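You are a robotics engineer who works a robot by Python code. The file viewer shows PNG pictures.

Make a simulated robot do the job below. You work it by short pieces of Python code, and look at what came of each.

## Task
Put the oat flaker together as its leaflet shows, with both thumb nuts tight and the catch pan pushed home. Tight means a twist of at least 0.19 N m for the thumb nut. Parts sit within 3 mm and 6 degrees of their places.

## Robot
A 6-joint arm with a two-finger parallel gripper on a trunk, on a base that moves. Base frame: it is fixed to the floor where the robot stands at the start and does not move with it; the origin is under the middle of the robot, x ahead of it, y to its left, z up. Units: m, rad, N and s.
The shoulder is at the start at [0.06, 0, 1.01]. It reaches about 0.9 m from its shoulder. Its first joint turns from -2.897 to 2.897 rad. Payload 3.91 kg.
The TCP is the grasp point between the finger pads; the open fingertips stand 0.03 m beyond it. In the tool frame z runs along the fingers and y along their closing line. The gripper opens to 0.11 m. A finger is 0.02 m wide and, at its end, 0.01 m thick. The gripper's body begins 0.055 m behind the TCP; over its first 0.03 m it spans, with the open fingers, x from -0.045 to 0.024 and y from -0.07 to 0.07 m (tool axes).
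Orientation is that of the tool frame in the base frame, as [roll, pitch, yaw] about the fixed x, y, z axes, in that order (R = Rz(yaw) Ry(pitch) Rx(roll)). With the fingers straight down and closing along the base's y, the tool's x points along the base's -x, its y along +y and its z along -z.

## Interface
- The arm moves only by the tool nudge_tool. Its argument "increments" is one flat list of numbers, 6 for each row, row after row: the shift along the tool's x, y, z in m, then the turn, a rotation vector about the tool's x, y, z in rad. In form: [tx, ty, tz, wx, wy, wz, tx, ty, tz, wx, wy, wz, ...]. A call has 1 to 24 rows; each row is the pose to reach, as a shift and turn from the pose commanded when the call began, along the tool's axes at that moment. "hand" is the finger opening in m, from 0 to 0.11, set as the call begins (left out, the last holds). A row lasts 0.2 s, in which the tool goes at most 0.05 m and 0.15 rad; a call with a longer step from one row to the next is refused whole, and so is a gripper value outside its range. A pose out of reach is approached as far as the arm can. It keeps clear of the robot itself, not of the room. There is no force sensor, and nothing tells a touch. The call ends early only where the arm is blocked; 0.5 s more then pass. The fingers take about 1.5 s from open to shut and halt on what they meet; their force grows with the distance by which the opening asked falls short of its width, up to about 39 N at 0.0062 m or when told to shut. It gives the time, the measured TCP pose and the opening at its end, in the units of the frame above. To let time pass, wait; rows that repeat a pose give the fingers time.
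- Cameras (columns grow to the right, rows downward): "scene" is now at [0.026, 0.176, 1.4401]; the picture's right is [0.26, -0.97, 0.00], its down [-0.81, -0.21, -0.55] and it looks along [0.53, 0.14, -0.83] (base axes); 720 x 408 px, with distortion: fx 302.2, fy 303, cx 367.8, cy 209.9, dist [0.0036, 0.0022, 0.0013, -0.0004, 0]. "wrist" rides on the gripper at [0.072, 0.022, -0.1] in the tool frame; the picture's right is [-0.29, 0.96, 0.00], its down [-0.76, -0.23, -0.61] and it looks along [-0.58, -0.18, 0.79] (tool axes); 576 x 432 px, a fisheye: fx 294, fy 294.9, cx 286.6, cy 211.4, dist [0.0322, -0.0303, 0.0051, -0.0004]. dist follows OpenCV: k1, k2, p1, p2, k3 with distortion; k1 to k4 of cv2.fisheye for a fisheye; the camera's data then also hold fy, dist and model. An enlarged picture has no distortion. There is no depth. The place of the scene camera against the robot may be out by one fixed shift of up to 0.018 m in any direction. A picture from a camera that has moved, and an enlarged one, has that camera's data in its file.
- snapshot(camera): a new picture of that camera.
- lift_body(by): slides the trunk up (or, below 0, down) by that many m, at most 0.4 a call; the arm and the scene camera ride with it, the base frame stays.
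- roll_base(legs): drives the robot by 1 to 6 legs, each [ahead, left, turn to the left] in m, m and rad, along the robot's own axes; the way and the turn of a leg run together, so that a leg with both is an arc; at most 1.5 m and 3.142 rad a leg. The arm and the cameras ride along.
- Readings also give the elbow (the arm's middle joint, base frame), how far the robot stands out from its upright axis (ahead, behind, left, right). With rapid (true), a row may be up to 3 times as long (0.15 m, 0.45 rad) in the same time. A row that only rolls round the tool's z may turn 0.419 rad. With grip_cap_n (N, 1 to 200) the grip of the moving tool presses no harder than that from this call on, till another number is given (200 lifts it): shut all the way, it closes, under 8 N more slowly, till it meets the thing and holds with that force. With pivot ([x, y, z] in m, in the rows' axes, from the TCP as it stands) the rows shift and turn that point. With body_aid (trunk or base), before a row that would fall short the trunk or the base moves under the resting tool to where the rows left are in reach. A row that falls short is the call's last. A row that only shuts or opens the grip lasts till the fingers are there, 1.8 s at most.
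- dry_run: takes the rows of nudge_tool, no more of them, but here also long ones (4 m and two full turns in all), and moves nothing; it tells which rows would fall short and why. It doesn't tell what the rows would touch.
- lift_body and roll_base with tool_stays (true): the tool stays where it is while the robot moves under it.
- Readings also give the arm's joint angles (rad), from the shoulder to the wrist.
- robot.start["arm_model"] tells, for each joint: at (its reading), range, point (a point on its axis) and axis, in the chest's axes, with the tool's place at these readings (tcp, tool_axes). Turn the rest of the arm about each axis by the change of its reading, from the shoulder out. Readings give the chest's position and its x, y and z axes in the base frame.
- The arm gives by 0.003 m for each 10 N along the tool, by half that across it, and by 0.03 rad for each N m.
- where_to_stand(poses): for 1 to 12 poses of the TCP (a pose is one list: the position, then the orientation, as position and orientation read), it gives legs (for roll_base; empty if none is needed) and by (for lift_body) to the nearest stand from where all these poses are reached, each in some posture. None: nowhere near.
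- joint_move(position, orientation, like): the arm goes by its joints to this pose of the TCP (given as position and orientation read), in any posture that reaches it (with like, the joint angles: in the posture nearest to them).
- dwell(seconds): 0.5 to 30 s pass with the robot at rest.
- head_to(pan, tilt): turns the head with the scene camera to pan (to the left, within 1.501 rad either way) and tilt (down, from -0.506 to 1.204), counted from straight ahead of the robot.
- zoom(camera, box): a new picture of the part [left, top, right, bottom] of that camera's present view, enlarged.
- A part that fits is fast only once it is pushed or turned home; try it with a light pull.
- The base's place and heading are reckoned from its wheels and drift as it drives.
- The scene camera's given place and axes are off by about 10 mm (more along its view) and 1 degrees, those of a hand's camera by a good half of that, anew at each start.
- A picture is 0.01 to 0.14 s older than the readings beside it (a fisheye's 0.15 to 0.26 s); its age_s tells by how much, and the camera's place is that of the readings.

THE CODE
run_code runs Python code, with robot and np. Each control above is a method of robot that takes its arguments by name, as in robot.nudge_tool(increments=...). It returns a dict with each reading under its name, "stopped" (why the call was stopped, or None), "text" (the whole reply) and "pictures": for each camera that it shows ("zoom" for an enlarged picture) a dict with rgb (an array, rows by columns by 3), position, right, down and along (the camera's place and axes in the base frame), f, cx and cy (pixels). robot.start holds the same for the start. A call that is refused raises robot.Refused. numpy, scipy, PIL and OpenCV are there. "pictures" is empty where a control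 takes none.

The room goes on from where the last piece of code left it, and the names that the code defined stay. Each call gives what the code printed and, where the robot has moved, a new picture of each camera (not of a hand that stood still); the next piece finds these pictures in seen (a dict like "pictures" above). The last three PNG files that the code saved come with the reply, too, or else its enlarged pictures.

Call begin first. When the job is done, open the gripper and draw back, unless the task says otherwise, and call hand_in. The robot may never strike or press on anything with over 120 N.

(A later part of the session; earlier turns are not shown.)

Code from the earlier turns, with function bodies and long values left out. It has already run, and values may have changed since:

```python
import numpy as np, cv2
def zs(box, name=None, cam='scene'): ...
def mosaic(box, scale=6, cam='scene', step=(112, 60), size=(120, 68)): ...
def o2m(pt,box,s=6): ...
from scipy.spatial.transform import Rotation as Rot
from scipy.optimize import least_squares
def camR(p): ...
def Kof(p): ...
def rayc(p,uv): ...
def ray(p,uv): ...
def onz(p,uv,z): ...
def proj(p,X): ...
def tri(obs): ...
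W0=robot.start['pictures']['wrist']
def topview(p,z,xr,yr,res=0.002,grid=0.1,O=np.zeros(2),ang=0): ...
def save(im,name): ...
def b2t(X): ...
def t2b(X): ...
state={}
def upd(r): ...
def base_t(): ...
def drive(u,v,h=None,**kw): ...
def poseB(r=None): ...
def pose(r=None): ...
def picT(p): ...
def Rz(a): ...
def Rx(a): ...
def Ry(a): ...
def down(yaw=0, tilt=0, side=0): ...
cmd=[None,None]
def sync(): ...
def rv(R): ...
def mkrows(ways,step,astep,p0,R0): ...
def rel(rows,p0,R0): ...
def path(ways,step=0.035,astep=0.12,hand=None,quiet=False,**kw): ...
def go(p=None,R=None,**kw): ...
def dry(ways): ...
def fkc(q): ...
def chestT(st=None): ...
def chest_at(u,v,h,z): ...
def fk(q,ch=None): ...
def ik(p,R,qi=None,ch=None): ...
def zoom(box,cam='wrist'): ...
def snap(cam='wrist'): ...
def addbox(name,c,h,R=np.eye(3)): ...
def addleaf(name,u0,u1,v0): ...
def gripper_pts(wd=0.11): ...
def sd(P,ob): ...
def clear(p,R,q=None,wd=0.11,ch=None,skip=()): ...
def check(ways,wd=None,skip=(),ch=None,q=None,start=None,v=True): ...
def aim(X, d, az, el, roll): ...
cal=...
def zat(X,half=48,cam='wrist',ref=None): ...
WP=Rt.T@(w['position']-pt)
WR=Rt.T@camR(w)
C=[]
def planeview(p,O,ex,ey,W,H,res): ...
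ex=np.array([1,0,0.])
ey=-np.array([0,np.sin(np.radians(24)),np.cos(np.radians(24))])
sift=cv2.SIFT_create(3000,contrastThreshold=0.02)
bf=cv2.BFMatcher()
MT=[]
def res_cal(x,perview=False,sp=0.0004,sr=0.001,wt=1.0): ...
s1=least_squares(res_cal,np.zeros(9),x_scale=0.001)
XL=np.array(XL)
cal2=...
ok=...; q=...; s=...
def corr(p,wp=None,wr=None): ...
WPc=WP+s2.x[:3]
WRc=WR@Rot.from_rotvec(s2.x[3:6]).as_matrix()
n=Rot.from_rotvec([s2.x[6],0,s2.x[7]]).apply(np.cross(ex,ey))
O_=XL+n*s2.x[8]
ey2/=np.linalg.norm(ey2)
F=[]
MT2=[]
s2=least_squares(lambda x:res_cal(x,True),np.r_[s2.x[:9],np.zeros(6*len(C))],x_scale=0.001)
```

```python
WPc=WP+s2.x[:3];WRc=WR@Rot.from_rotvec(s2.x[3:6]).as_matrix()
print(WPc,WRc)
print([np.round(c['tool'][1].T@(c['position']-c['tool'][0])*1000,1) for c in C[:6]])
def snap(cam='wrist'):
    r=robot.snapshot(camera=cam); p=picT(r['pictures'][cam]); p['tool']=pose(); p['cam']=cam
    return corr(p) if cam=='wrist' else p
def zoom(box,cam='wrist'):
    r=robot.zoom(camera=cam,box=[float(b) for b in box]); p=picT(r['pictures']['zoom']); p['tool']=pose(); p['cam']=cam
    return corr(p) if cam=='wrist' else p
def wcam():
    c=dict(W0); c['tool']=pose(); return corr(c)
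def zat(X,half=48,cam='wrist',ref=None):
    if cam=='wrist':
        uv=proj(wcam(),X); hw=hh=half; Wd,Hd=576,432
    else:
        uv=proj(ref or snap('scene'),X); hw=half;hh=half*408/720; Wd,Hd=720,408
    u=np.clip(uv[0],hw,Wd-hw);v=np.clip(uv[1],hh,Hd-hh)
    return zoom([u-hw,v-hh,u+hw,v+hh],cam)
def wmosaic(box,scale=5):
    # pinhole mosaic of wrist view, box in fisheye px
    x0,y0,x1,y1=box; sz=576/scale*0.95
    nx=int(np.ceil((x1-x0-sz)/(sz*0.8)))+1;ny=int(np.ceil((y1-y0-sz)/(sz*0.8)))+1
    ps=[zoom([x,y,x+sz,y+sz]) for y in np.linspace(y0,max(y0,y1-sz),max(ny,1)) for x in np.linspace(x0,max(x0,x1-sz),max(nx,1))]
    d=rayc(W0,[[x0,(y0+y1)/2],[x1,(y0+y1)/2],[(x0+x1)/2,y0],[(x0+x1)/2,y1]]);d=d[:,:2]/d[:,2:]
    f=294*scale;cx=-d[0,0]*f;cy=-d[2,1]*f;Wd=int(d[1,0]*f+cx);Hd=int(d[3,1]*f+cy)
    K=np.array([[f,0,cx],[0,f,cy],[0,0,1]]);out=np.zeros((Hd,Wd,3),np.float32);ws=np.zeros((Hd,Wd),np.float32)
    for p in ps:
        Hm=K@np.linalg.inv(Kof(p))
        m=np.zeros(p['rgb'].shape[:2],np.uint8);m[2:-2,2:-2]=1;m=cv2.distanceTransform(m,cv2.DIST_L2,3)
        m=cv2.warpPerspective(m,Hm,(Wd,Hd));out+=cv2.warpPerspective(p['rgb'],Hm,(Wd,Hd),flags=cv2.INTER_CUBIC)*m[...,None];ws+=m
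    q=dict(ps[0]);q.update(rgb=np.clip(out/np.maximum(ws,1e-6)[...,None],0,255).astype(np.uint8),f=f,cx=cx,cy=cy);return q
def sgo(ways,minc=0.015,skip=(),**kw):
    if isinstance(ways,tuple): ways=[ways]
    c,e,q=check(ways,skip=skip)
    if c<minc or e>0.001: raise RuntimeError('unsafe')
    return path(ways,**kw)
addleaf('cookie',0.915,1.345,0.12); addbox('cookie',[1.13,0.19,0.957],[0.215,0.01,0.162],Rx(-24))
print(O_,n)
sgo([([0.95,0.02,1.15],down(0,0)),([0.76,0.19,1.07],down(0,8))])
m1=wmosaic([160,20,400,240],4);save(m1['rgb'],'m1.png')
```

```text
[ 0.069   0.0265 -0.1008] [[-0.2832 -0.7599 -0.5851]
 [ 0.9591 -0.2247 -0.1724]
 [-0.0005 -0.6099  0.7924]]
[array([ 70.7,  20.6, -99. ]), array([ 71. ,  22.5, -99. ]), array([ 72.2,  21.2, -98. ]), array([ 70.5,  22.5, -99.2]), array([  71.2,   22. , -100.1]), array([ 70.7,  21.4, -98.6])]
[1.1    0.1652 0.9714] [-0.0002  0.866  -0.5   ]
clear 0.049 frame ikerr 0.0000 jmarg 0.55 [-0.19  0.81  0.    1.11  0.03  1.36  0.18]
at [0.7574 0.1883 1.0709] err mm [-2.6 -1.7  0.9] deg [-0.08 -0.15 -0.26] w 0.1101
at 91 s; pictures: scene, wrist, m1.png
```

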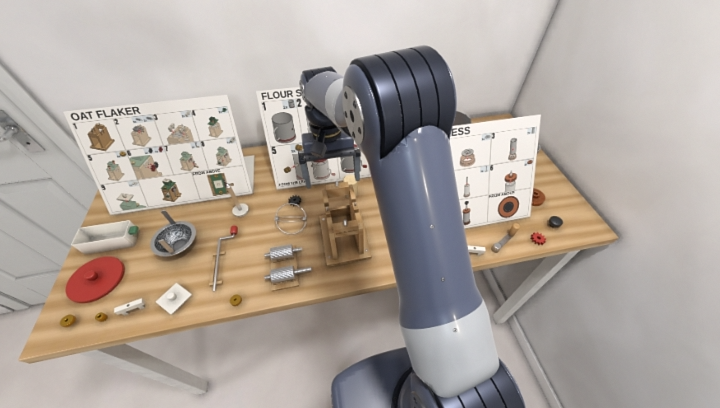

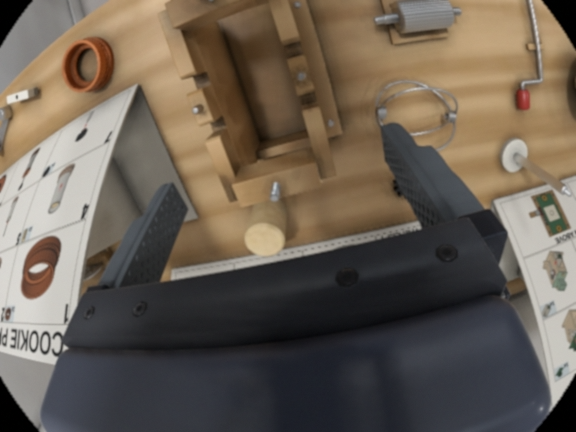

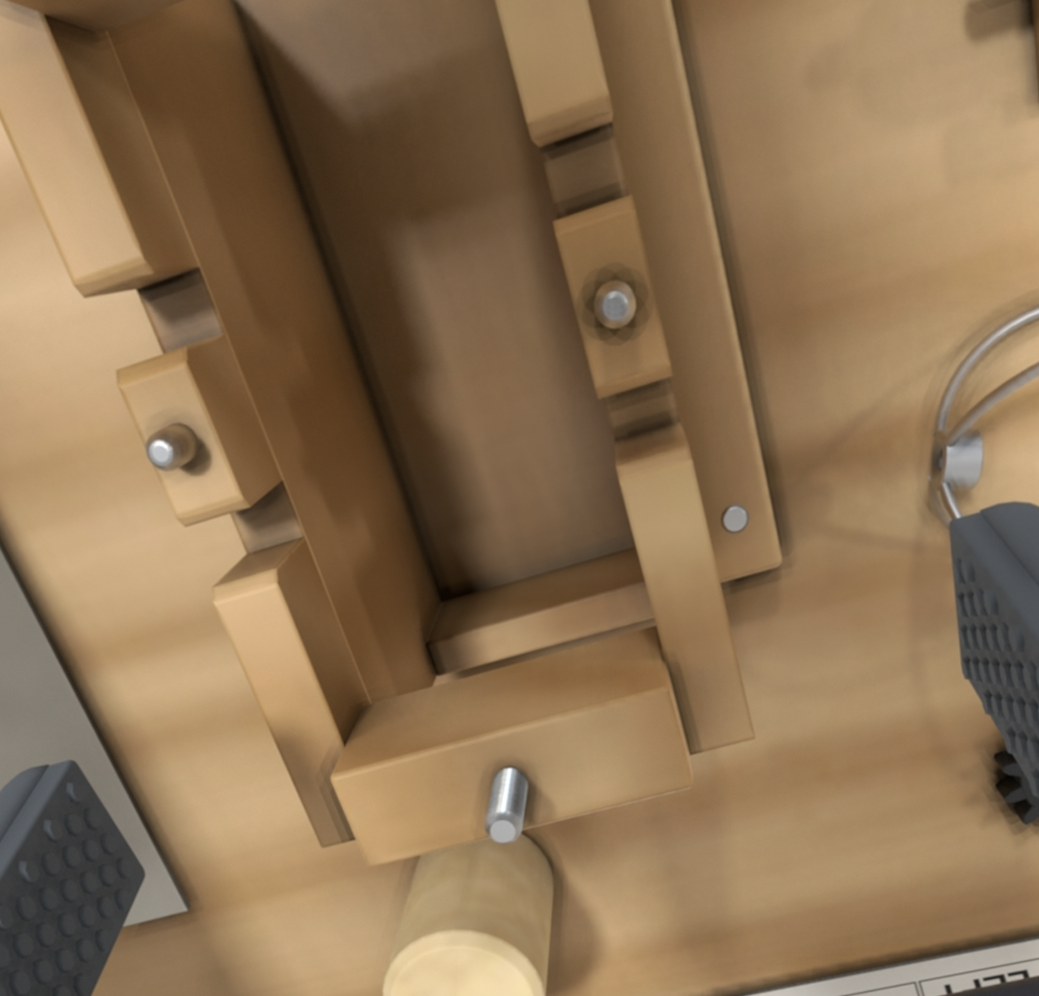

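```python
print([np.round(np.degrees(rv(WR.T@c['tool'][1].T@camR(c))),2) for c in C[:8]])
WPn=np.mean([c['tool'][1].T@(c['position']-c['tool'][0]) for c in C],0)
WRn=Rot.from_matrix([c['tool'][1].T@camR(c) for c in C]).mean().as_matrix()
print(WPn,WRn)
Cs=C
C=[]
for c in Cs:
    q=dict(c);Rt=camR(c)@WRn.T;q['tool']=(c['position']-Rt@WPn,Rt);C.append(q)
s3=least_squares(lambda x:res_cal(x,True),np.r_[s2.x[:9],np.zeros(6*len(C))],x_scale=0.001);print(s3.x[:9],np.sqrt(np.mean(s3.fun**2)));print(np.round(s3.x[9:].reshape(-1,6)*1000,1))
C2=C;C=Cs
```

```text
[array([-0.09, -0.01, -0.21]), array([-0.18, -0.05, -0.1 ]), array([-0.06,  0.06,  0.02]), array([-0.1 , -0.05, -0.32]), array([-0.12,  0.02, -0.05]), array([-0.21,  0.09,  0.01]), array([-0.06,  0.16, -0.2 ]), array([-0.27, -0.06, -0.07])]
[ 0.0715  0.0212 -0.0991] [[-0.29   -0.7598 -0.5818]
 [ 0.957  -0.23   -0.1766]
 [ 0.0003 -0.608   0.7939]]
[-0.003   0.0044 -0.002  -0.0051  0.0049 -0.0078 -0.1043  0.0014 -0.0229] 0.357108116315131
[[-0.5  0.1 -0.4  0.2  0.4 -1.1]
 [ 1.1 -0.3 -0.5 -0.9 -1.2  0.3]
 [-0.2  0.3  0.6  1.  -0.6 -0.3]
 [ 1.1  1.1 -0.2  0.3  0.5 -0.8]
 [ 0.6  0.1 -0.3  0.6  0.9  0.2]
 [ 0.  -0.3 -0.4  0.5 -1.9  0.2]
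 [ 0.7  0.1 -0.  -0.5 -0.5 -2.6]
 [ 0.8 -0.5 -1.1 -1.2  0.4  0.1]
 [ 0.2 -1.2  0.2 -0.1  0.2 -0.5]
 [-0.  -0.6 -0.3 -0.4  0.6  2. ]
 [ 0.6 -0.5 -0.1 -0.9 -0.2  0.2]
 [-0.9 -0.4 -0.5  1.4 -1.5  0. ]
 [-1.1 -0.1  0.3  0.3  0.4  1.3]
 [-0.2 -0.1 -0.3  0.1  0.6  1.2]
 [-1.   0.2  1.3 -1.5  0.4  0. ]
 [ 0.  -0.   0.  -0.   0.  -0. ]
 [-0.4  0.   0.4  0.4  0.2  2.4]
 [-0.2  0.2  0.1  0.4 -0.9  0.2]
 [-0.7  0.4 -0.1 -1.3  0.4 -0.3]
 [-1.1 -0.3  0.1  1.6 -0.7 -0.8]
 [ 0.1  0.9  0.4  1.2  0.6  0.4]
 [ 0.5  0.7  0.4  0.3  1.1 -0. ]
 [ 0.5 -0.4 -0.6 -1.  -1.2 -1.4]
 [ 0.1  0.6  0.6  1.3  1.3 -0.5]]
at 91 s; pictures: none, as the robot has not moved
```

```python
allc=cal+cal2
C=[]
for c,wv in zip(Cs,allc):
    q=dict(c);q['tool']=wv;C.append(q)
s4=least_squares(lambda x:res_cal(x,True),np.r_[s2.x[:9],np.zeros(6*len(C))],x_scale=0.001);print(s4.x[:9],np.sqrt(np.mean(s4.fun**2)));print(np.round(s4.x[9:].reshape(-1,6)*1000,1))
C=[]
for c,c2 in zip(Cs,C2):
    q=dict(c);q['tool']=((c['tool'][0]+c2['tool'][0])/2,Rot.from_matrix([c['tool'][1],c2['tool'][1]]).mean().as_matrix());C.append(q)
s5=least_squares(lambda x:res_cal(x,True),np.r_[s2.x[:9],np.zeros(6*len(C))],x_scale=0.001);print(s5.x[:9],np.sqrt(np.mean(s5.fun**2)));print(s5.x[9:].reshape(-1,6).std(0)*1000)
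```

```text
[-0.0031  0.0046 -0.0023 -0.0046  0.0046 -0.0083 -0.1048  0.0031 -0.0218] 0.37271303815941753
[[ 0.9  0.9 -0.3 -0.1  0.6  2. ]
 [ 0.1  0.4 -0.8  3.1  1.4 -1.3]
 [ 0.5 -0.6 -0.3 -2.  -0.7 -2.2]
 [ 0.8 -0.6  1.1  0.2 -2.7 -3. ]
 [ 0.1 -0.4 -1.2  3.  -1.3  4.7]
 [-0.4 -0.3 -1.5 -0.1  1.7 -0.5]
 [ 0.1 -0.7 -0.3  1.4  2.4  2.3]
 [-0.8  0.5 -0.   0.3 -0.1 -3.9]
 [-0.6  0.  -0.  -0.6 -3.1  4.4]
 [-0.3  0.6  0.1  1.5  1.2 -2.7]
 [-0.2 -0.4 -0.2 -1.  -3.4 -0.8]
 [-0.4 -1.  -0.4 -1.3  2.5 -0.2]
 [ 0.1 -0.2  0.  -1.4  4.5 -0.7]
 [ 0.  -0.3  0.4  2.1 -3.3 -3.8]
 [ 0.3  0.9 -0.2 -1.   3.5  0.4]
 [-0.  -0.   0.   0.  -0.  -0. ]
 [ 0.7  1.2  0.  -2.2  1.4  0.6]
 [-0.1 -1.1  0.8 -2.  -1.1  2.1]
 [-0.3  0.3  0.3 -4.3 -2.7 -1.7]
 [-0.5  0.2  0.2  1.6 -1.5 -3.6]
 [ 0.2 -0.6  0.2 -1.9  1.1  1.8]
 [ 0.3  1.5  1.8  3.   1.6 -0.5]
 [-0.2 -0.1 -0.1 -1.4 -0.9  2.4]
 [-0.2 -0.1  0.3  2.5 -0.2  3.1]]
[-0.0031  0.0046 -0.0018 -0.0051  0.0047 -0.0075 -0.1044  0.0012 -0.0226] 0.3527093054323953
[0.4113 0.4049 0.4164 0.6378 0.6804 0.7243]
at 91 s; pictures: none, as the robot has not moved
```

```python
WPc=WPn*0+WP+s5.x[:3];WRc=WR@Rot.from_rotvec(s5.x[3:6]).as_matrix()
def avgtool(p):
    pt,Rt=pose();R2=camR(p)@WRn.T;p2=p['position']-R2@WPn
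    return ((pt+p2)/2,Rot.from_matrix([Rt,R2]).mean().as_matrix())
def snap(cam='wrist'):
    r=robot.snapshot(camera=cam); p=picT(r['pictures'][cam]); p['cam']=cam
    if cam!='wrist': p['tool']=pose(); return p
    p['tool']=avgtool(p); return corr(p)
def zoom(box,cam='wrist'):
    r=robot.zoom(camera=cam,box=[float(b) for b in box]); p=picT(r['pictures']['zoom']); p['cam']=cam
    if cam!='wrist': p['tool']=pose(); return p
    p['tool']=avgtool(p); return corr(p)
def boxof(P,m=10):
    uv=proj(wcam(),P);lo=uv.min(0)-m;hi=uv.max(0)+m
    return [max(lo[0],0),max(lo[1],0),min(hi[0],576),min(hi[1],432)]
def corners(c,h): return np.array(c)+np.array([[a,b,d] for a in(-1,1) for b in(-1,1) for d in(-1,1)])*h
FV=[]
sgo(([0.76,0.13,1.08],down(0,12)))
FV.append(wmosaic([170,20,370,240],4.5));save(FV[-1]['rgb'],'m1.png')
sgo(([0.775,0.16,1.08],down(90,-10)))
FV.append(wmosaic([150,20,420,200],4.5));save(FV[-1]['rgb'],'m2.png')
```

```text
clear 0.052 frame ikerr 0.0000 jmarg 0.64 [-0.21  0.68  0.    1.3   0.04  1.37  0.19]
at [0.7571 0.1293 1.0811] err mm [-2.9 -0.7  1.1] deg [ 0.25 -0.15 -0.14] w 0.1101
clear 0.055 frame ikerr 0.0000 jmarg 0.66 [-0.11  0.63  0.    1.38  0.19  1.12 -1.55]
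at [0.7745 0.16   1.0802] err mm [-0.5 -0.   0.2] deg [ 0.03  0.08 -0.39] w 0.1101
at 95 s; pictures: scene, wrist, m1.png, m2.png
```

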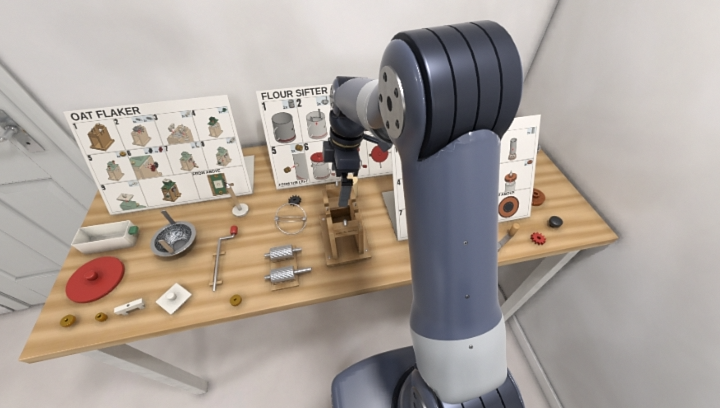

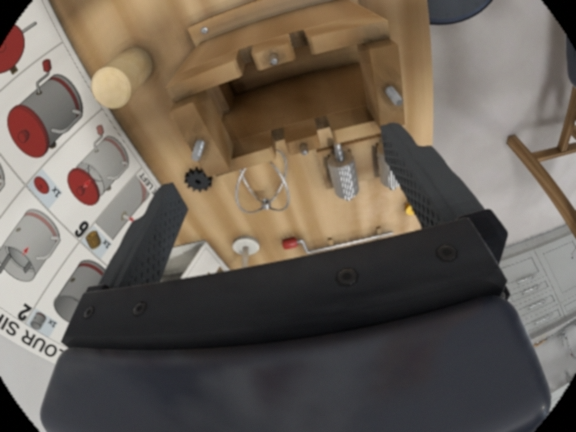

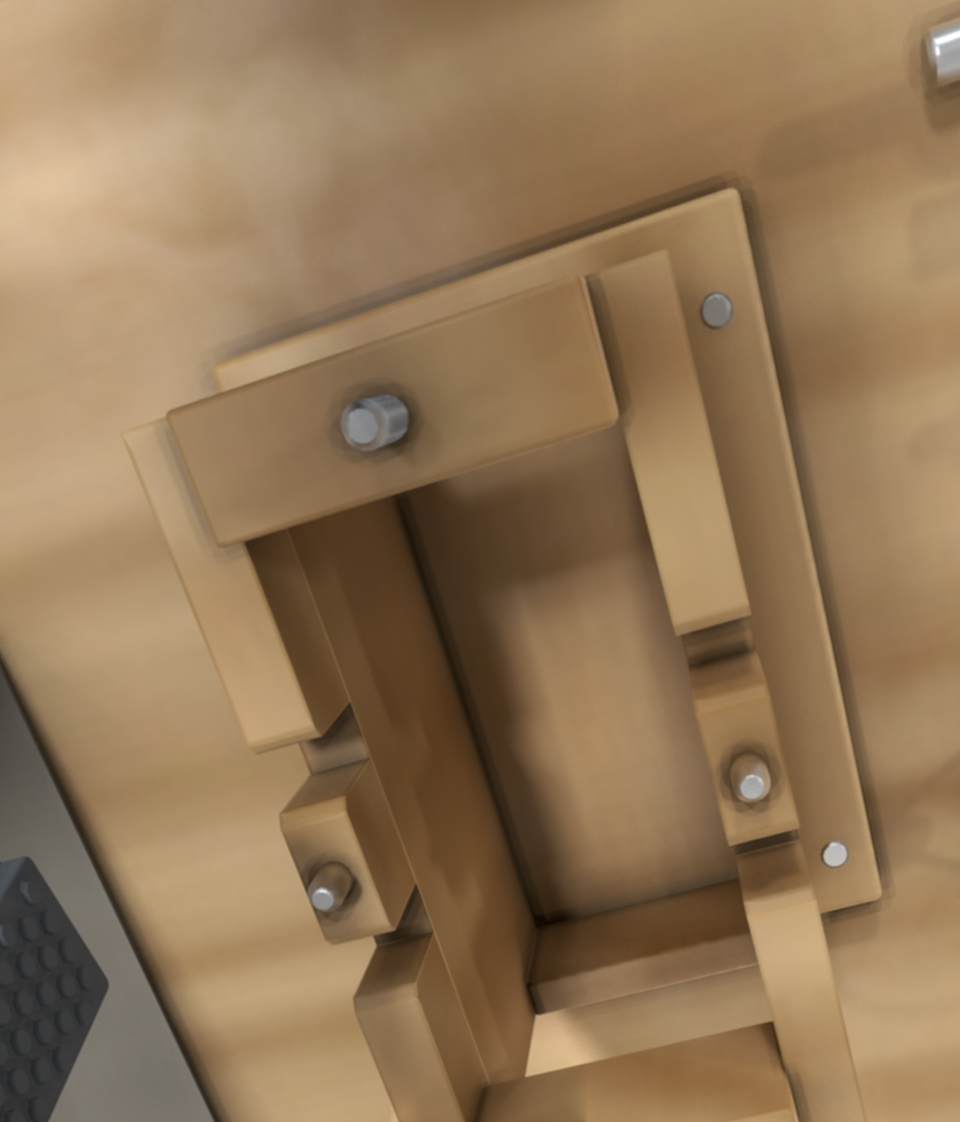

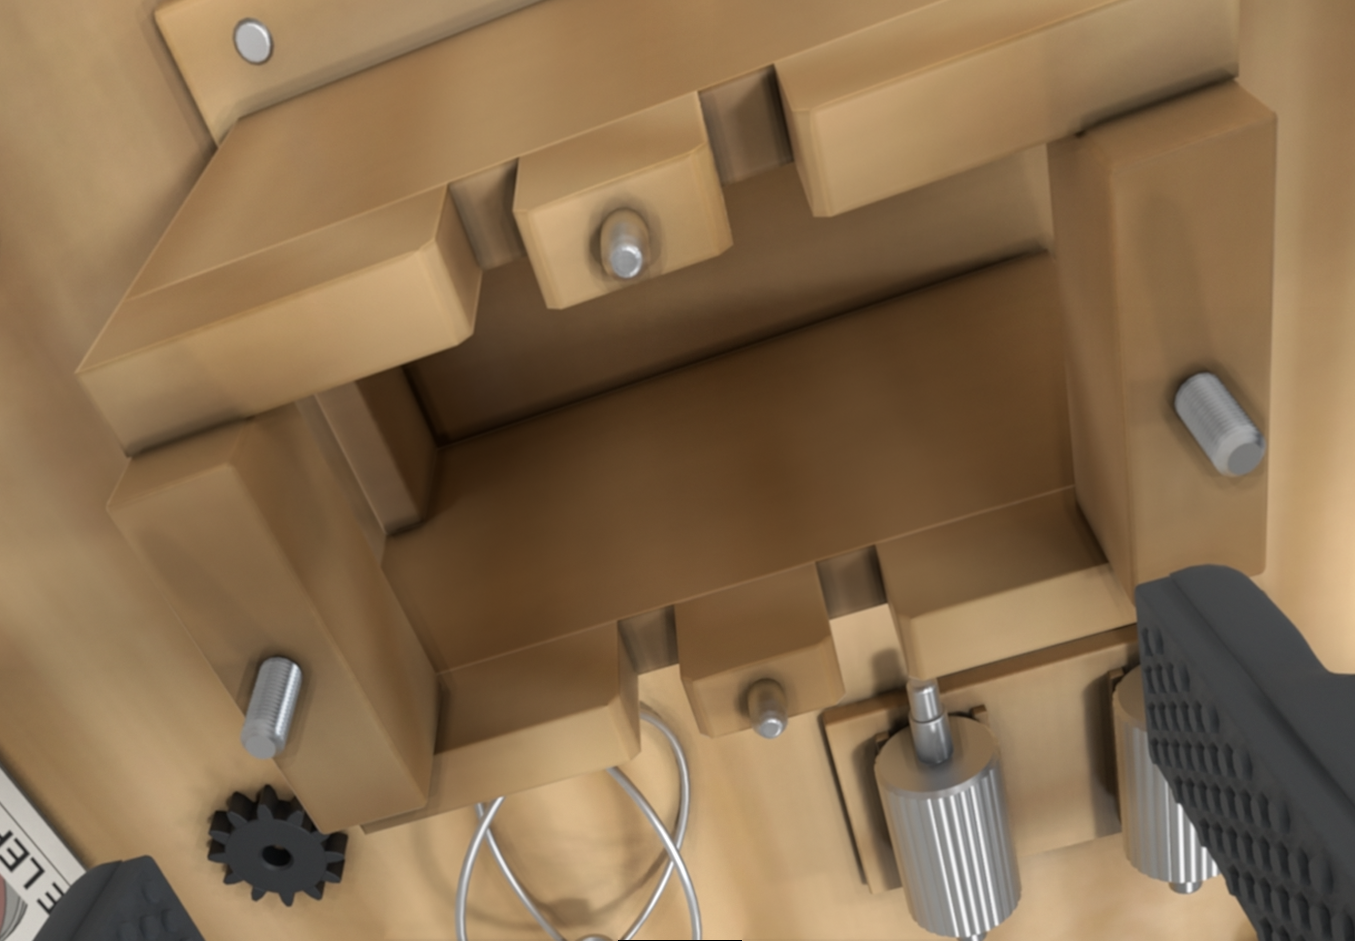

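```python
m1=corr(m1);A,B=FV
pts={'studF':[(A,(362,424)),(B,(1243,457))],'studR':[(m1,(502,831)),(B,(260,745))],
'pinR':[(m1,(160,452)),(A,(322,898)),(B,(626,261))],'pinL':[(m1,(616,306)),(A,(752,786)),(B,(769,726))],
'barF_fr':[(A,(168,413)),(B,(1275,115))],'barF_fl':[(A,(583,277)),(B,(1265,570))],'barF_rr':[(A,(222,545)),(B,(1113,172))],
'barR_fr':[(m1,(333,778)),(B,(230,463))],'barR_rr':[(m1,(369,864)),(B,(108,509))],'barR_fl':[(m1,(668,686)),(B,(426,806))],
'wallR_ro':[(m1,(319,846)),(B,(78,372))],
'slotRF_f':[(m1,(200,269)),(A,(351,705)),(B,(793,161))],'slotRF_r':[(m1,(221,335)),(A,(369,758)),(B,(724,184))],
'slotRR_f':[(m1,(283,482)),(A,(414,886)),(B,(527,256))],'slotRR_r':[(m1,(303,537)),(A,(433,931)),(B,(482,268))],
'base_rl':[(A,(882,898)),(m1,(781,566))],'screw_rl':[(A,(834,854)),(m1,(735,519))]}
P3={}
for k,o in pts.items():
    X,e=tri(o);P3[k]=X;print(k,X,e)
```

```text
studF [0.7688 0.0816 1.016 ] [array([1.5, 1.9]), array([ 2.3, -1.4])]
studR [0.7689 0.2124 1.0166] [array([0.7, 4.1]), array([ 4.3, -2.1])]
pinR [0.8048 0.1469 0.9945] [array([1.9, 5.3]), array([-0.5, -0.7]), array([ 5.3, -1.2])]
pinL [0.7326 0.1471 0.9937] [array([1.8, 4.7]), array([-0.9, -0.2]), array([ 3.6, -0.8])]
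barF_fr [0.7983 0.0726 0.9977] [array([1.4, 1.5]), array([ 2.3, -1.6])]
barF_fl [0.7386 0.0725 0.9971] [array([-1. , -1.5]), array([-1.5,  0.8])]
barF_rr [0.7979 0.0908 0.9976] [array([0.4, 0.4]), array([ 0.6, -0.4])]
barR_fr [0.7984 0.2036 0.9976] [array([0.6, 2.6]), array([ 3.3, -1.4])]
barR_rr [0.7982 0.2211 0.9986] [array([0.8, 4.6]), array([ 5.9, -2.6])]
barR_fl [0.739  0.203  0.9985] [array([0.9, 5.1]), array([ 4.7, -2.1])]
wallR_ro [0.8109 0.221  0.9853] [array([0.6, 3.1]), array([ 4.3, -1.8])]
slotRF_f [0.7988 0.1241 0.9599] [array([1.6, 4.3]), array([-0.9, -1.3]), array([3., 0.])]
slotRF_r [0.7992 0.1342 0.9605] [array([2.5, 2.1]), array([-2.2, -0.5]), array([1.7, 0.3])]
slotRR_f [0.799  0.1613 0.9601] [array([ 3.2, 10.4]), array([2.1, 3.6]), array([16.7, -7.8])]
slotRR_r [0.7991 0.1703 0.9597] [array([2.2, 2.9]), array([-1.7, -0.3]), array([ 3.1, -0.5])]
base_rl [0.7077 0.2268 0.8669] [array([-2.4,  0.6]), array([ 2.4, -0.7])]
screw_rl [0.7171 0.2116 0.8666] [array([-1.2,  0.3]), array([ 1.2, -0.4])]
at 95 s; pictures: none, as the robot has not moved
```

```python
addbox('table',[0.78,0.325,0.83],[0.81,0.34,0.02]);addbox('frame',[0.7687,0.147,0.925],[0.043,0.075,0.075]);addbox('studs',[0.7687,0.147,1.0],[0.004,0.07,0.017])
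sgo([([0.66,0.1,1.08],down(30,0)),([0.60,0.09,0.97],down(0,10))])
RV=[wmosaic([170,20,380,200],4.5)];save(RV[-1]['rgb'],'m1.png')
sgo(([0.61,0.085,0.96],down(90,-5)))
RV.append(wmosaic([170,20,380,220],4.5));save(RV[-1]['rgb'],'m2.png')
```

```text
clear 0.025 frame ikerr 0.0000 jmarg 0.89 [-0.53  0.88  0.    1.32  0.1   1.09  0.48]
at [0.5994 0.089  0.9703] err mm [-0.6 -1.   0.3] deg [ 0.2  -0.26 -0.06] w 0.1101
clear 0.043 frame ikerr 0.0000 jmarg 0.93 [-0.53  0.8   0.    1.51  0.11  0.78 -1.12]
at [0.6102 0.0842 0.96  ] err mm [ 0.2 -0.8 -0. ] deg [ 0.15 -0.19 -0.23] w 0.1101
at 102 s; pictures: scene, wrist, m1.png, m2.png
```

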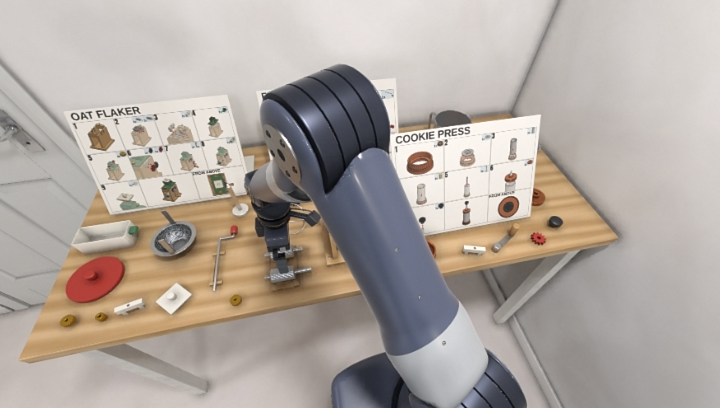

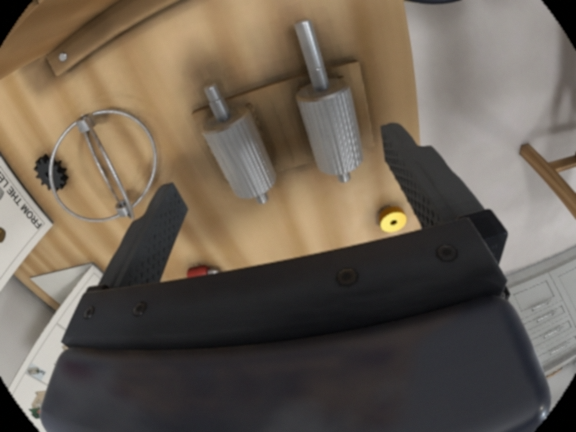

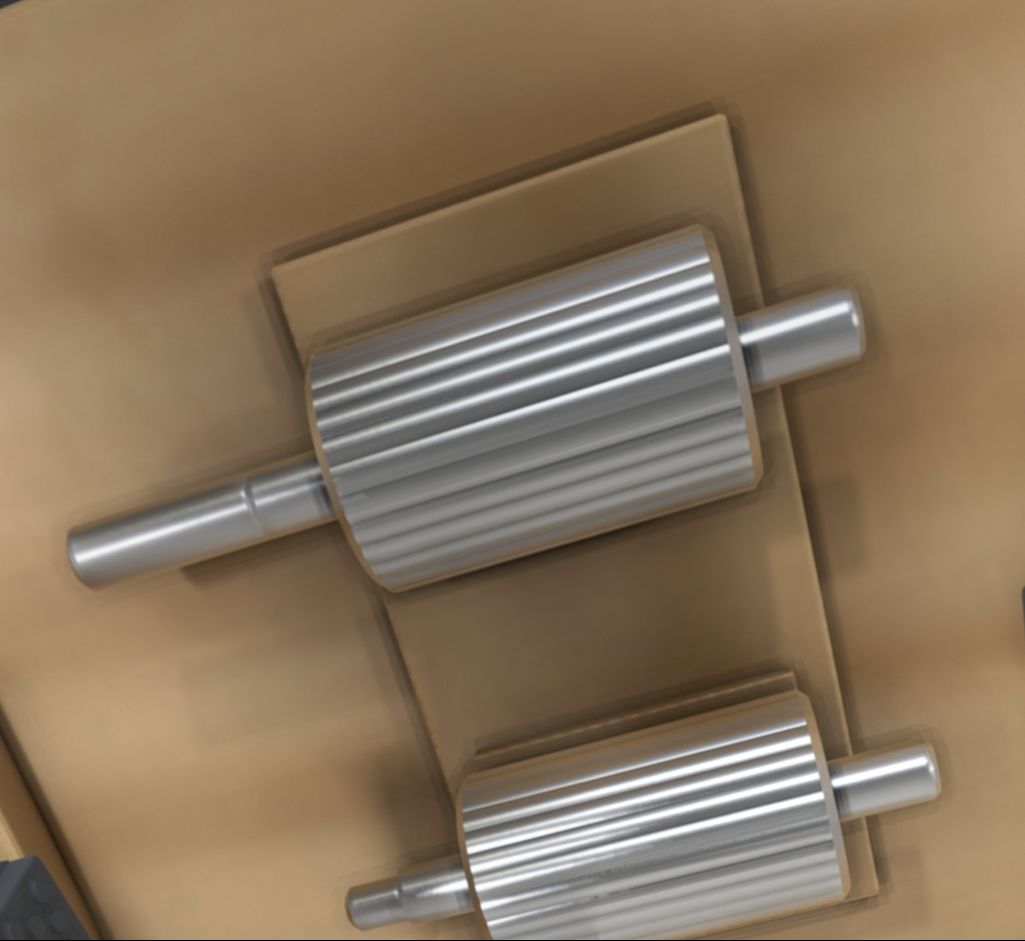

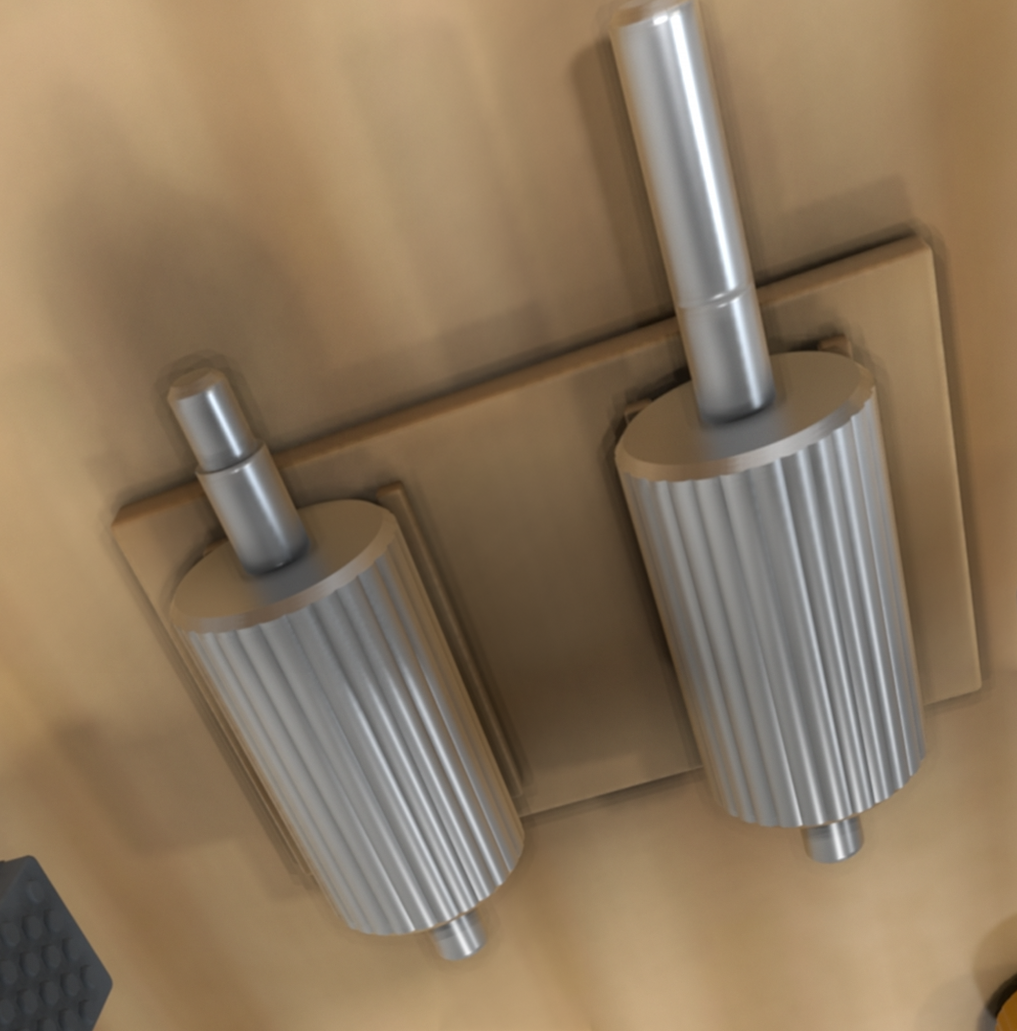

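```python
A,B=RV
print(tri([(A,(725,114)),(B,(981,688))]),tri([(A,(273,268)),(B,(930,246))]))
def linedist(p,uv,a,d):
    r=ray(p,uv);n=np.cross(r,d);n/=np.linalg.norm(n);return abs((p['position']-a)@n)
def fitcyl(obs,a0,r0,fixr=False):
    def f(x):
        a=np.array([a0[0],x[0],x[1]]);d=np.array([1,x[2],0]);d/=np.linalg.norm(d)
        return [1000*(linedist(p,uv,a,d)-(r0 if fixr else x[3])) for p,uv in obs]
    s=least_squares(f,[a0[1],a0[2],0,r0],x_scale=0.001);print(s.x,np.round(s.fun,2));return s.x
xl=fitcyl([(A,(320,350)),(A,(700,225)),(A,(400,592)),(A,(755,488)),(B,(622,478)),(B,(712,790)),(B,(877,400)),(B,(927,750))],[0.6,0.05,0.87],0.017)
xs_=fitcyl([(A,(470,775)),(A,(795,690)),(A,(843,897)),(B,(175,630)),(B,(345,915)),(B,(398,520)),(B,(523,840))],[0.6,0.12,0.87],0.017)
for nm,uvs,z_ in [('long',[(80,560),(255,507),(862,322)],xl[1]),('short',[(350,910),(402,899),(940,768)],xs_[1])]:
    print(nm,[onz(A,uv,z_) for uv in uvs])
print([onz(A,uv,xl[1]) for uv in [(310,360),(392,590),(708,229),(762,478)]])
print([onz(A,uv,xs_[1]) for uv in [(460,785),(803,692),(851,888)]])
print('shaft dia',[np.linalg.norm(onz(A,a,xl[1])-onz(A,b,xl[1])) for a,b in [((780,305),(800,378)),((130,512),(150,575))]],np.linalg.norm(onz(A,(370,882),xl[1])-onz(A,(382,926),xl[1])))
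```

```text
(array([0.5582, 0.0193, 0.8553]), [array([ -4.5, -11.4]), array([-8.9,  3.6])]) (array([0.6283, 0.0194, 0.8542]), [array([-3.4, -5.7]), array([-6.3,  3.2])])
[0.0494 0.8975 0.0029 0.0152] [ 0.36 -0.02  0.05  0.35  0.09 -0.49 -0.26 -0.08]
[0.102  0.9136 0.0047 0.0136] [ 0.51  0.04  0.62  0.48 -1.1  -0.09 -0.46]
long [array([0.6568, 0.0488, 0.8975]), array([0.6308, 0.0491, 0.8975]), array([0.5496, 0.0498, 0.8975])]
short [array([0.6338, 0.1017, 0.9136]), array([0.6261, 0.102 , 0.9136]), array([0.5515, 0.1027, 0.9136])]
[array([0.617 , 0.0346, 0.8975]), array([0.6167, 0.0642, 0.8975]), array([0.5654, 0.0348, 0.8975]), array([0.5653, 0.064 , 0.8975])]
[array([0.6129, 0.0884, 0.9136]), array([0.5665, 0.0882, 0.9136]), array([0.5657, 0.1165, 0.9136])]
shaft dia [np.float64(0.008687057370051852), np.float64(0.008328648464421197)] 0.007497699548679346
at 102 s; pictures: none, as the robot has not moved
```

```python
sgo(([0.60,0.17,0.97],down(0,30)))
RV.append(wmosaic([170,20,380,220],4.5));save(RV[-1]['rgb'],'m1.png')
sgo(([0.60,0.03,0.95],down(0,-10)))
RV.append(wmosaic([170,20,380,220],4.5));save(RV[-1]['rgb'],'m2.png')
print([r_['position'] for r_ in RV])
```

```text
clear 0.050 frame ikerr 0.0000 jmarg 0.27 [-0.42  1.26  0.    0.63  0.21  1.74  0.4 ]
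at [0.6001 0.1694 0.9704] err mm [ 0.1 -0.6  0.4] deg [-0.2  -0.23 -0.21] w 0.1101
clear 0.055 frame ikerr 0.0000 jmarg 0.50 [-0.7   0.73  0.    1.73 -0.21  0.56  0.87]
at [0.5988 0.0286 0.9497] err mm [-1.2 -1.4 -0.3] deg [-0.2  -0.09  0.05] w 0.1101
[array([0.5734, 0.0384, 1.0814]), array([0.6875, 0.0567, 1.0549]), array([0.5728, 0.1615, 1.0915]), array([ 0.5724, -0.0564,  1.0375])]
at 107 s; pictures: scene, wrist, m1.png, m2.png
```

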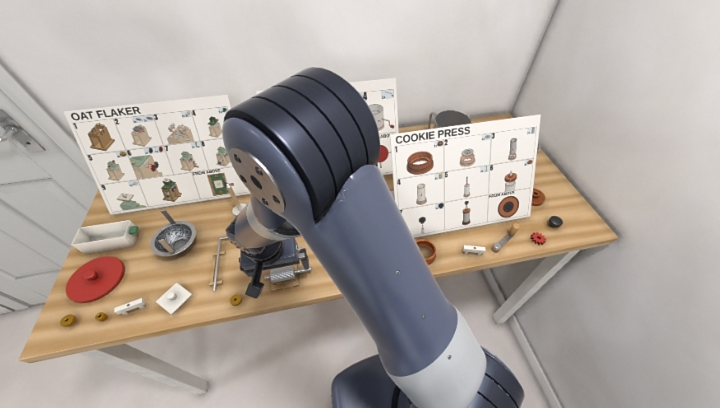

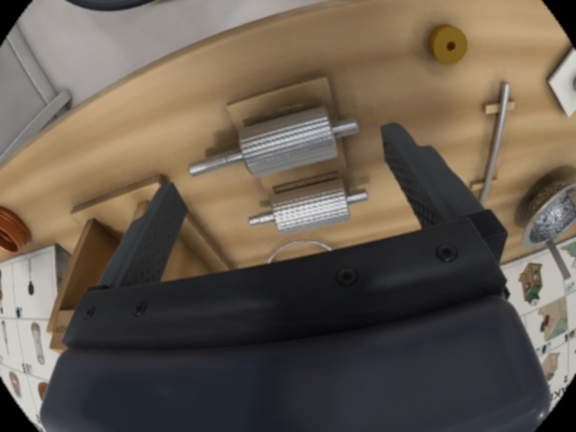

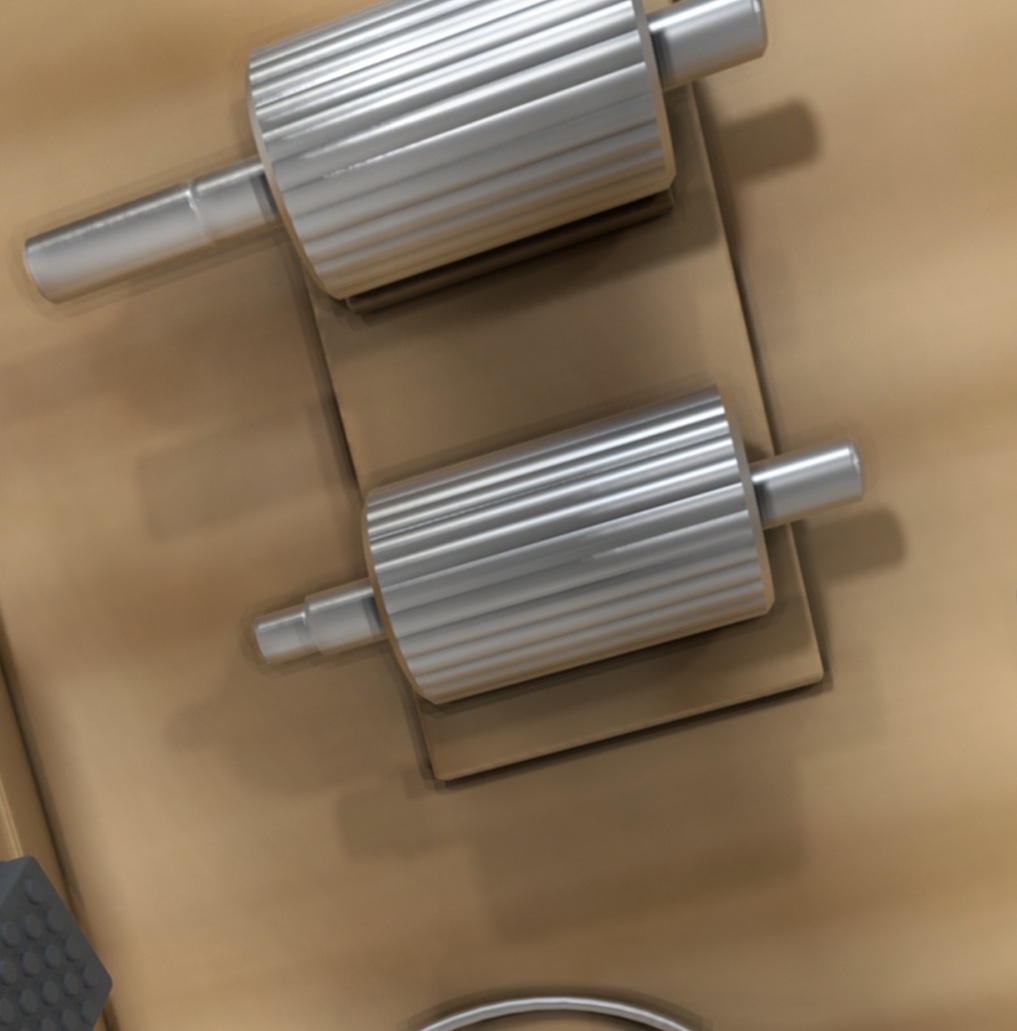

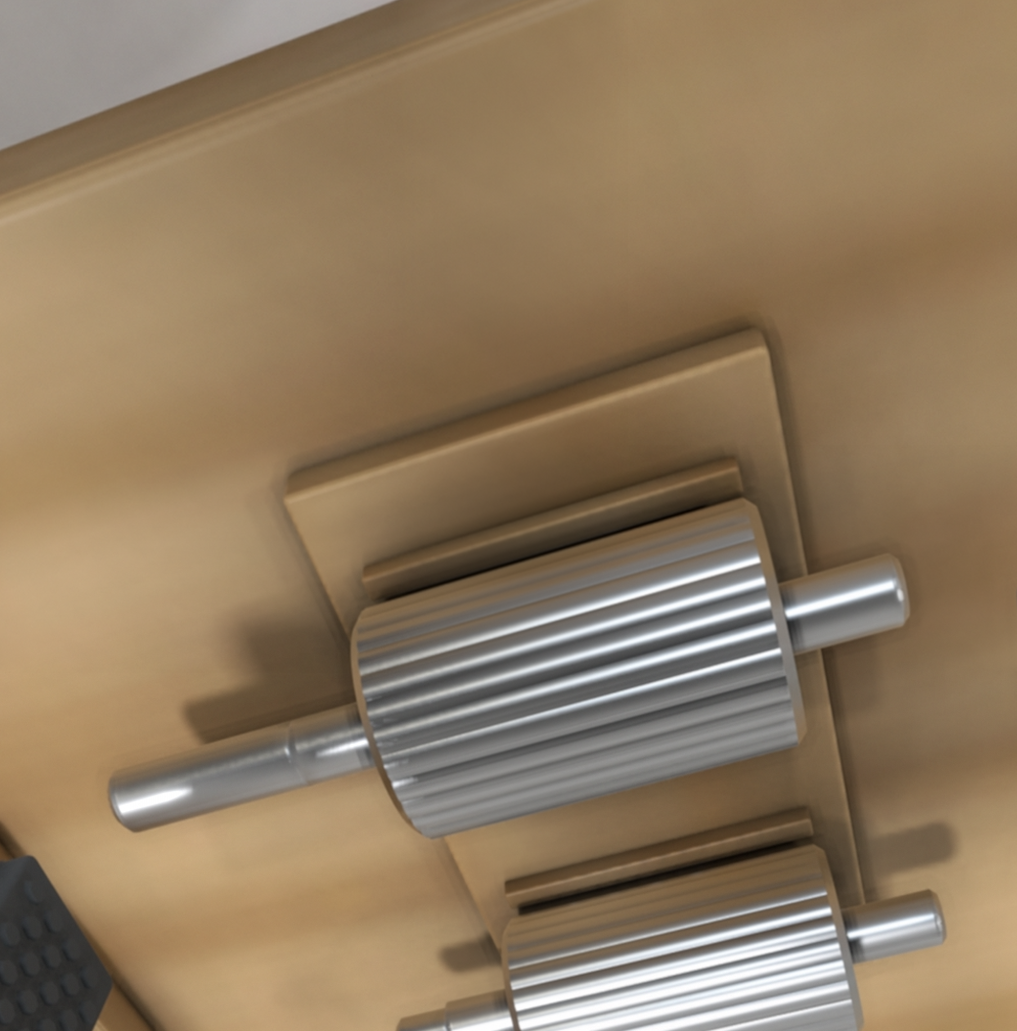

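```python
A,B,Cc,D=RV
xl=fitcyl([(A,(320,350)),(A,(700,225)),(A,(400,592)),(A,(755,488)),(B,(622,478)),(B,(712,790)),(B,(877,400)),(B,(927,750)),(Cc,(340,299)),(Cc,(668,188)),(Cc,(255,49)),(D,(365,607)),(D,(745,498)),(D,(435,838)),(D,(798,745))],[0.6,0.05,0.87],0.017)
xs_=fitcyl([(A,(470,775)),(A,(795,690)),(A,(843,897)),(B,(175,630)),(B,(345,915)),(B,(398,520)),(B,(523,840)),(Cc,(372,490)),(Cc,(715,386)),(Cc,(440,704)),(Cc,(768,614)),(D,(515,916)),(D,(815,845))],[0.6,0.12,0.87],0.017)
print(tri([(A,(725,114)),(B,(981,688)),(D,(768,347))]),tri([(A,(273,268)),(B,(930,246)),(D,(286,497))]))
for nm,uvs,z_ in [('long',[(80,560),(255,507),(862,322)],xl[1]),('short',[(350,910),(402,899),(940,768)],xs_[1])]:
    print(nm,[onz(A,uv,z_) for uv in uvs])
print([onz(A,uv,xl[1]) for uv in [(310,360),(392,590),(708,229),(762,478)]])
print([onz(A,uv,xs_[1]) for uv in [(460,785),(803,692),(851,888)]])
print('shaft dia',[np.linalg.norm(onz(A,a,xl[1])-onz(A,b,xl[1])) for a,b in [((780,305),(800,378)),((130,512),(150,575))]],np.linalg.norm(onz(A,(370,882),xl[1])-onz(A,(382,926),xl[1])))
```

```text
[0.0497 0.8754 0.0012 0.0172] [-0.86 -1.2   0.85  1.1  -1.1  -1.84  1.05  1.34  0.4   0.71 -0.13  0.04 -0.3  -0.1   0.03]
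[ 0.116   0.874  -0.0009  0.0171] [-0.75 -1.03  1.23 -0.03 -2.34  1.22  1.07  0.32 -0.18  0.44  0.77 -0.2  -0.54]
(array([0.5588, 0.0198, 0.8572]), [array([-7.4, -7.6]), array([-9.3,  7. ]), array([-0.7, -4.4])]) (array([0.6283, 0.02  , 0.8563]), [array([-5.4, -1.8]), array([-7.1,  8.7]), array([-2.6, -4.4])])
long [array([0.6669, 0.05  , 0.8754]), array([0.6377, 0.0503, 0.8754]), array([0.5468, 0.0511, 0.8754])]
short [array([0.6481, 0.1167, 0.874 ]), array([0.6385, 0.1171, 0.874 ]), array([0.5464, 0.1179, 0.874 ])]
[array([0.6223, 0.0341, 0.8754]), array([0.622 , 0.0673, 0.8754]), array([0.5644, 0.0344, 0.8754]), array([0.5643, 0.0671, 0.8754])]
[array([0.6222, 0.1002, 0.874 ]), array([0.5649, 0.0999, 0.874 ]), array([0.564 , 0.1349, 0.874 ])]
shaft dia [np.float64(0.009733308493626625), np.float64(0.00933173356476837)] 0.00840070688970087
at 107 s; pictures: none, as the robot has not moved
```

```python
def shift(a,b):
    ga=cv2.cvtColor(a['rgb'],cv2.COLOR_RGB2GRAY).astype(np.float32);gb=cv2.cvtColor(b['rgb'],cv2.COLOR_RGB2GRAY).astype(np.float32)
    s,_=cv2.phaseCorrelate(ga,gb,cv2.createHanningWindow(ga.shape[::-1],cv2.CV_32F));return np.round(s,2)
go([0.60,0.09,0.97],down(0,10))
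zz=[];bx=[230,40,326,136]
for i in range(5):
    zz.append(zoom(bx));print(state['t'],pose()[0],zz[-1]['tool'][0],shift(zz[0],zz[-1]),state['joint angles'])
    if i>0: upd(robot.dwell(seconds=0.5))
print('small steps')
for i in range(6):
    go(cmd[0]+[0,0.0005,0],quiet=True);upd(robot.dwell(seconds=0.5))
    zz.append(zoom(bx));print(state['t'],pose()[0],zz[-1]['tool'][0],shift(zz[0],zz[-1])/zz[0]['f']*190)
for i in range(6):
    go(cmd[0]-[0,0.0005,0],quiet=True);upd(robot.dwell(seconds=0.5))
    zz.append(zoom(bx));print(state['t'],pose()[0],zz[-1]['tool'][0],shift(zz[0],zz[-1])/zz[0]['f']*190)
```

```text
at [0.6007 0.0892 0.9695] err mm [ 0.7 -0.8 -0.5] deg [-0.26 -0.26  0.05] w 0.1101
107.8 [0.6007 0.0892 0.9695] [0.6    0.0884 0.9695] [0. 0.] [-0.536, 0.883, 0.0, 1.314, 0.098, 1.1, 0.483]
107.8 [0.6007 0.0892 0.9695] [0.6    0.0884 0.9695] [0.01 0.02] [-0.536, 0.883, 0.0, 1.314, 0.098, 1.1, 0.483]
108.3 [0.6007 0.0887 0.9695] [0.6    0.0886 0.9697] [ -1.07 -14.97] [-0.538, 0.883, 0.0, 1.316, 0.096, 1.094, 0.485]
108.8 [0.6007 0.0887 0.9695] [0.6    0.0885 0.9697] [ -1.37 -14.79] [-0.538, 0.881, 0.0, 1.318, 0.096, 1.094, 0.485]
109.3 [0.6007 0.0887 0.9695] [0.6001 0.0885 0.9697] [ -1.3  -14.86] [-0.538, 0.881, 0.0, 1.318, 0.096, 1.094, 0.485]
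small steps
110.8 [0.6006 0.0893 0.9696] [0.6    0.0892 0.9698] [-0.4198 -2.6255]
112.0 [0.6002 0.0901 0.9709] [0.5998 0.0903 0.9707] [-0.279  -3.6863]
112.9 [0.5995 0.0918 0.9709] [0.5994 0.0914 0.9708] [-0.5264 -4.4417]
113.9 [0.6001 0.0922 0.9704] [0.6001 0.0916 0.9704] [-0.7278 -5.1261]
114.9 [0.6001 0.0927 0.9705] [0.6    0.0922 0.9706] [-0.9436 -5.8144]
116.1 [0.5996 0.0931 0.971 ] [0.5996 0.0927 0.9708] [-1.3713 -6.9554]
117.2 [0.5996 0.0917 0.97  ] [0.5999 0.0916 0.9707] [-1.0765 -5.9039]
118.1 [0.5994 0.0913 0.9701] [0.5996 0.0912 0.9708] [-1.2621 -5.2616]
119.0 [0.6006 0.0913 0.9711] [0.6    0.0911 0.9713] [-0.3145 -4.8747]
120.0 [0.6003 0.0909 0.9713] [0.5997 0.0907 0.9715] [-0.5317 -4.2272]
120.8 [0.5988 0.0894 0.9711] [0.5994 0.09   0.9705] [-0.7067 -3.6784]
121.7 [0.5986 0.089  0.9712] [0.5992 0.0896 0.9706] [-0.8949 -3.1414]
at 122 s; pictures: scene, wrist, 228_zoom.png, 231_zoom.png, 234_zoom.png
```

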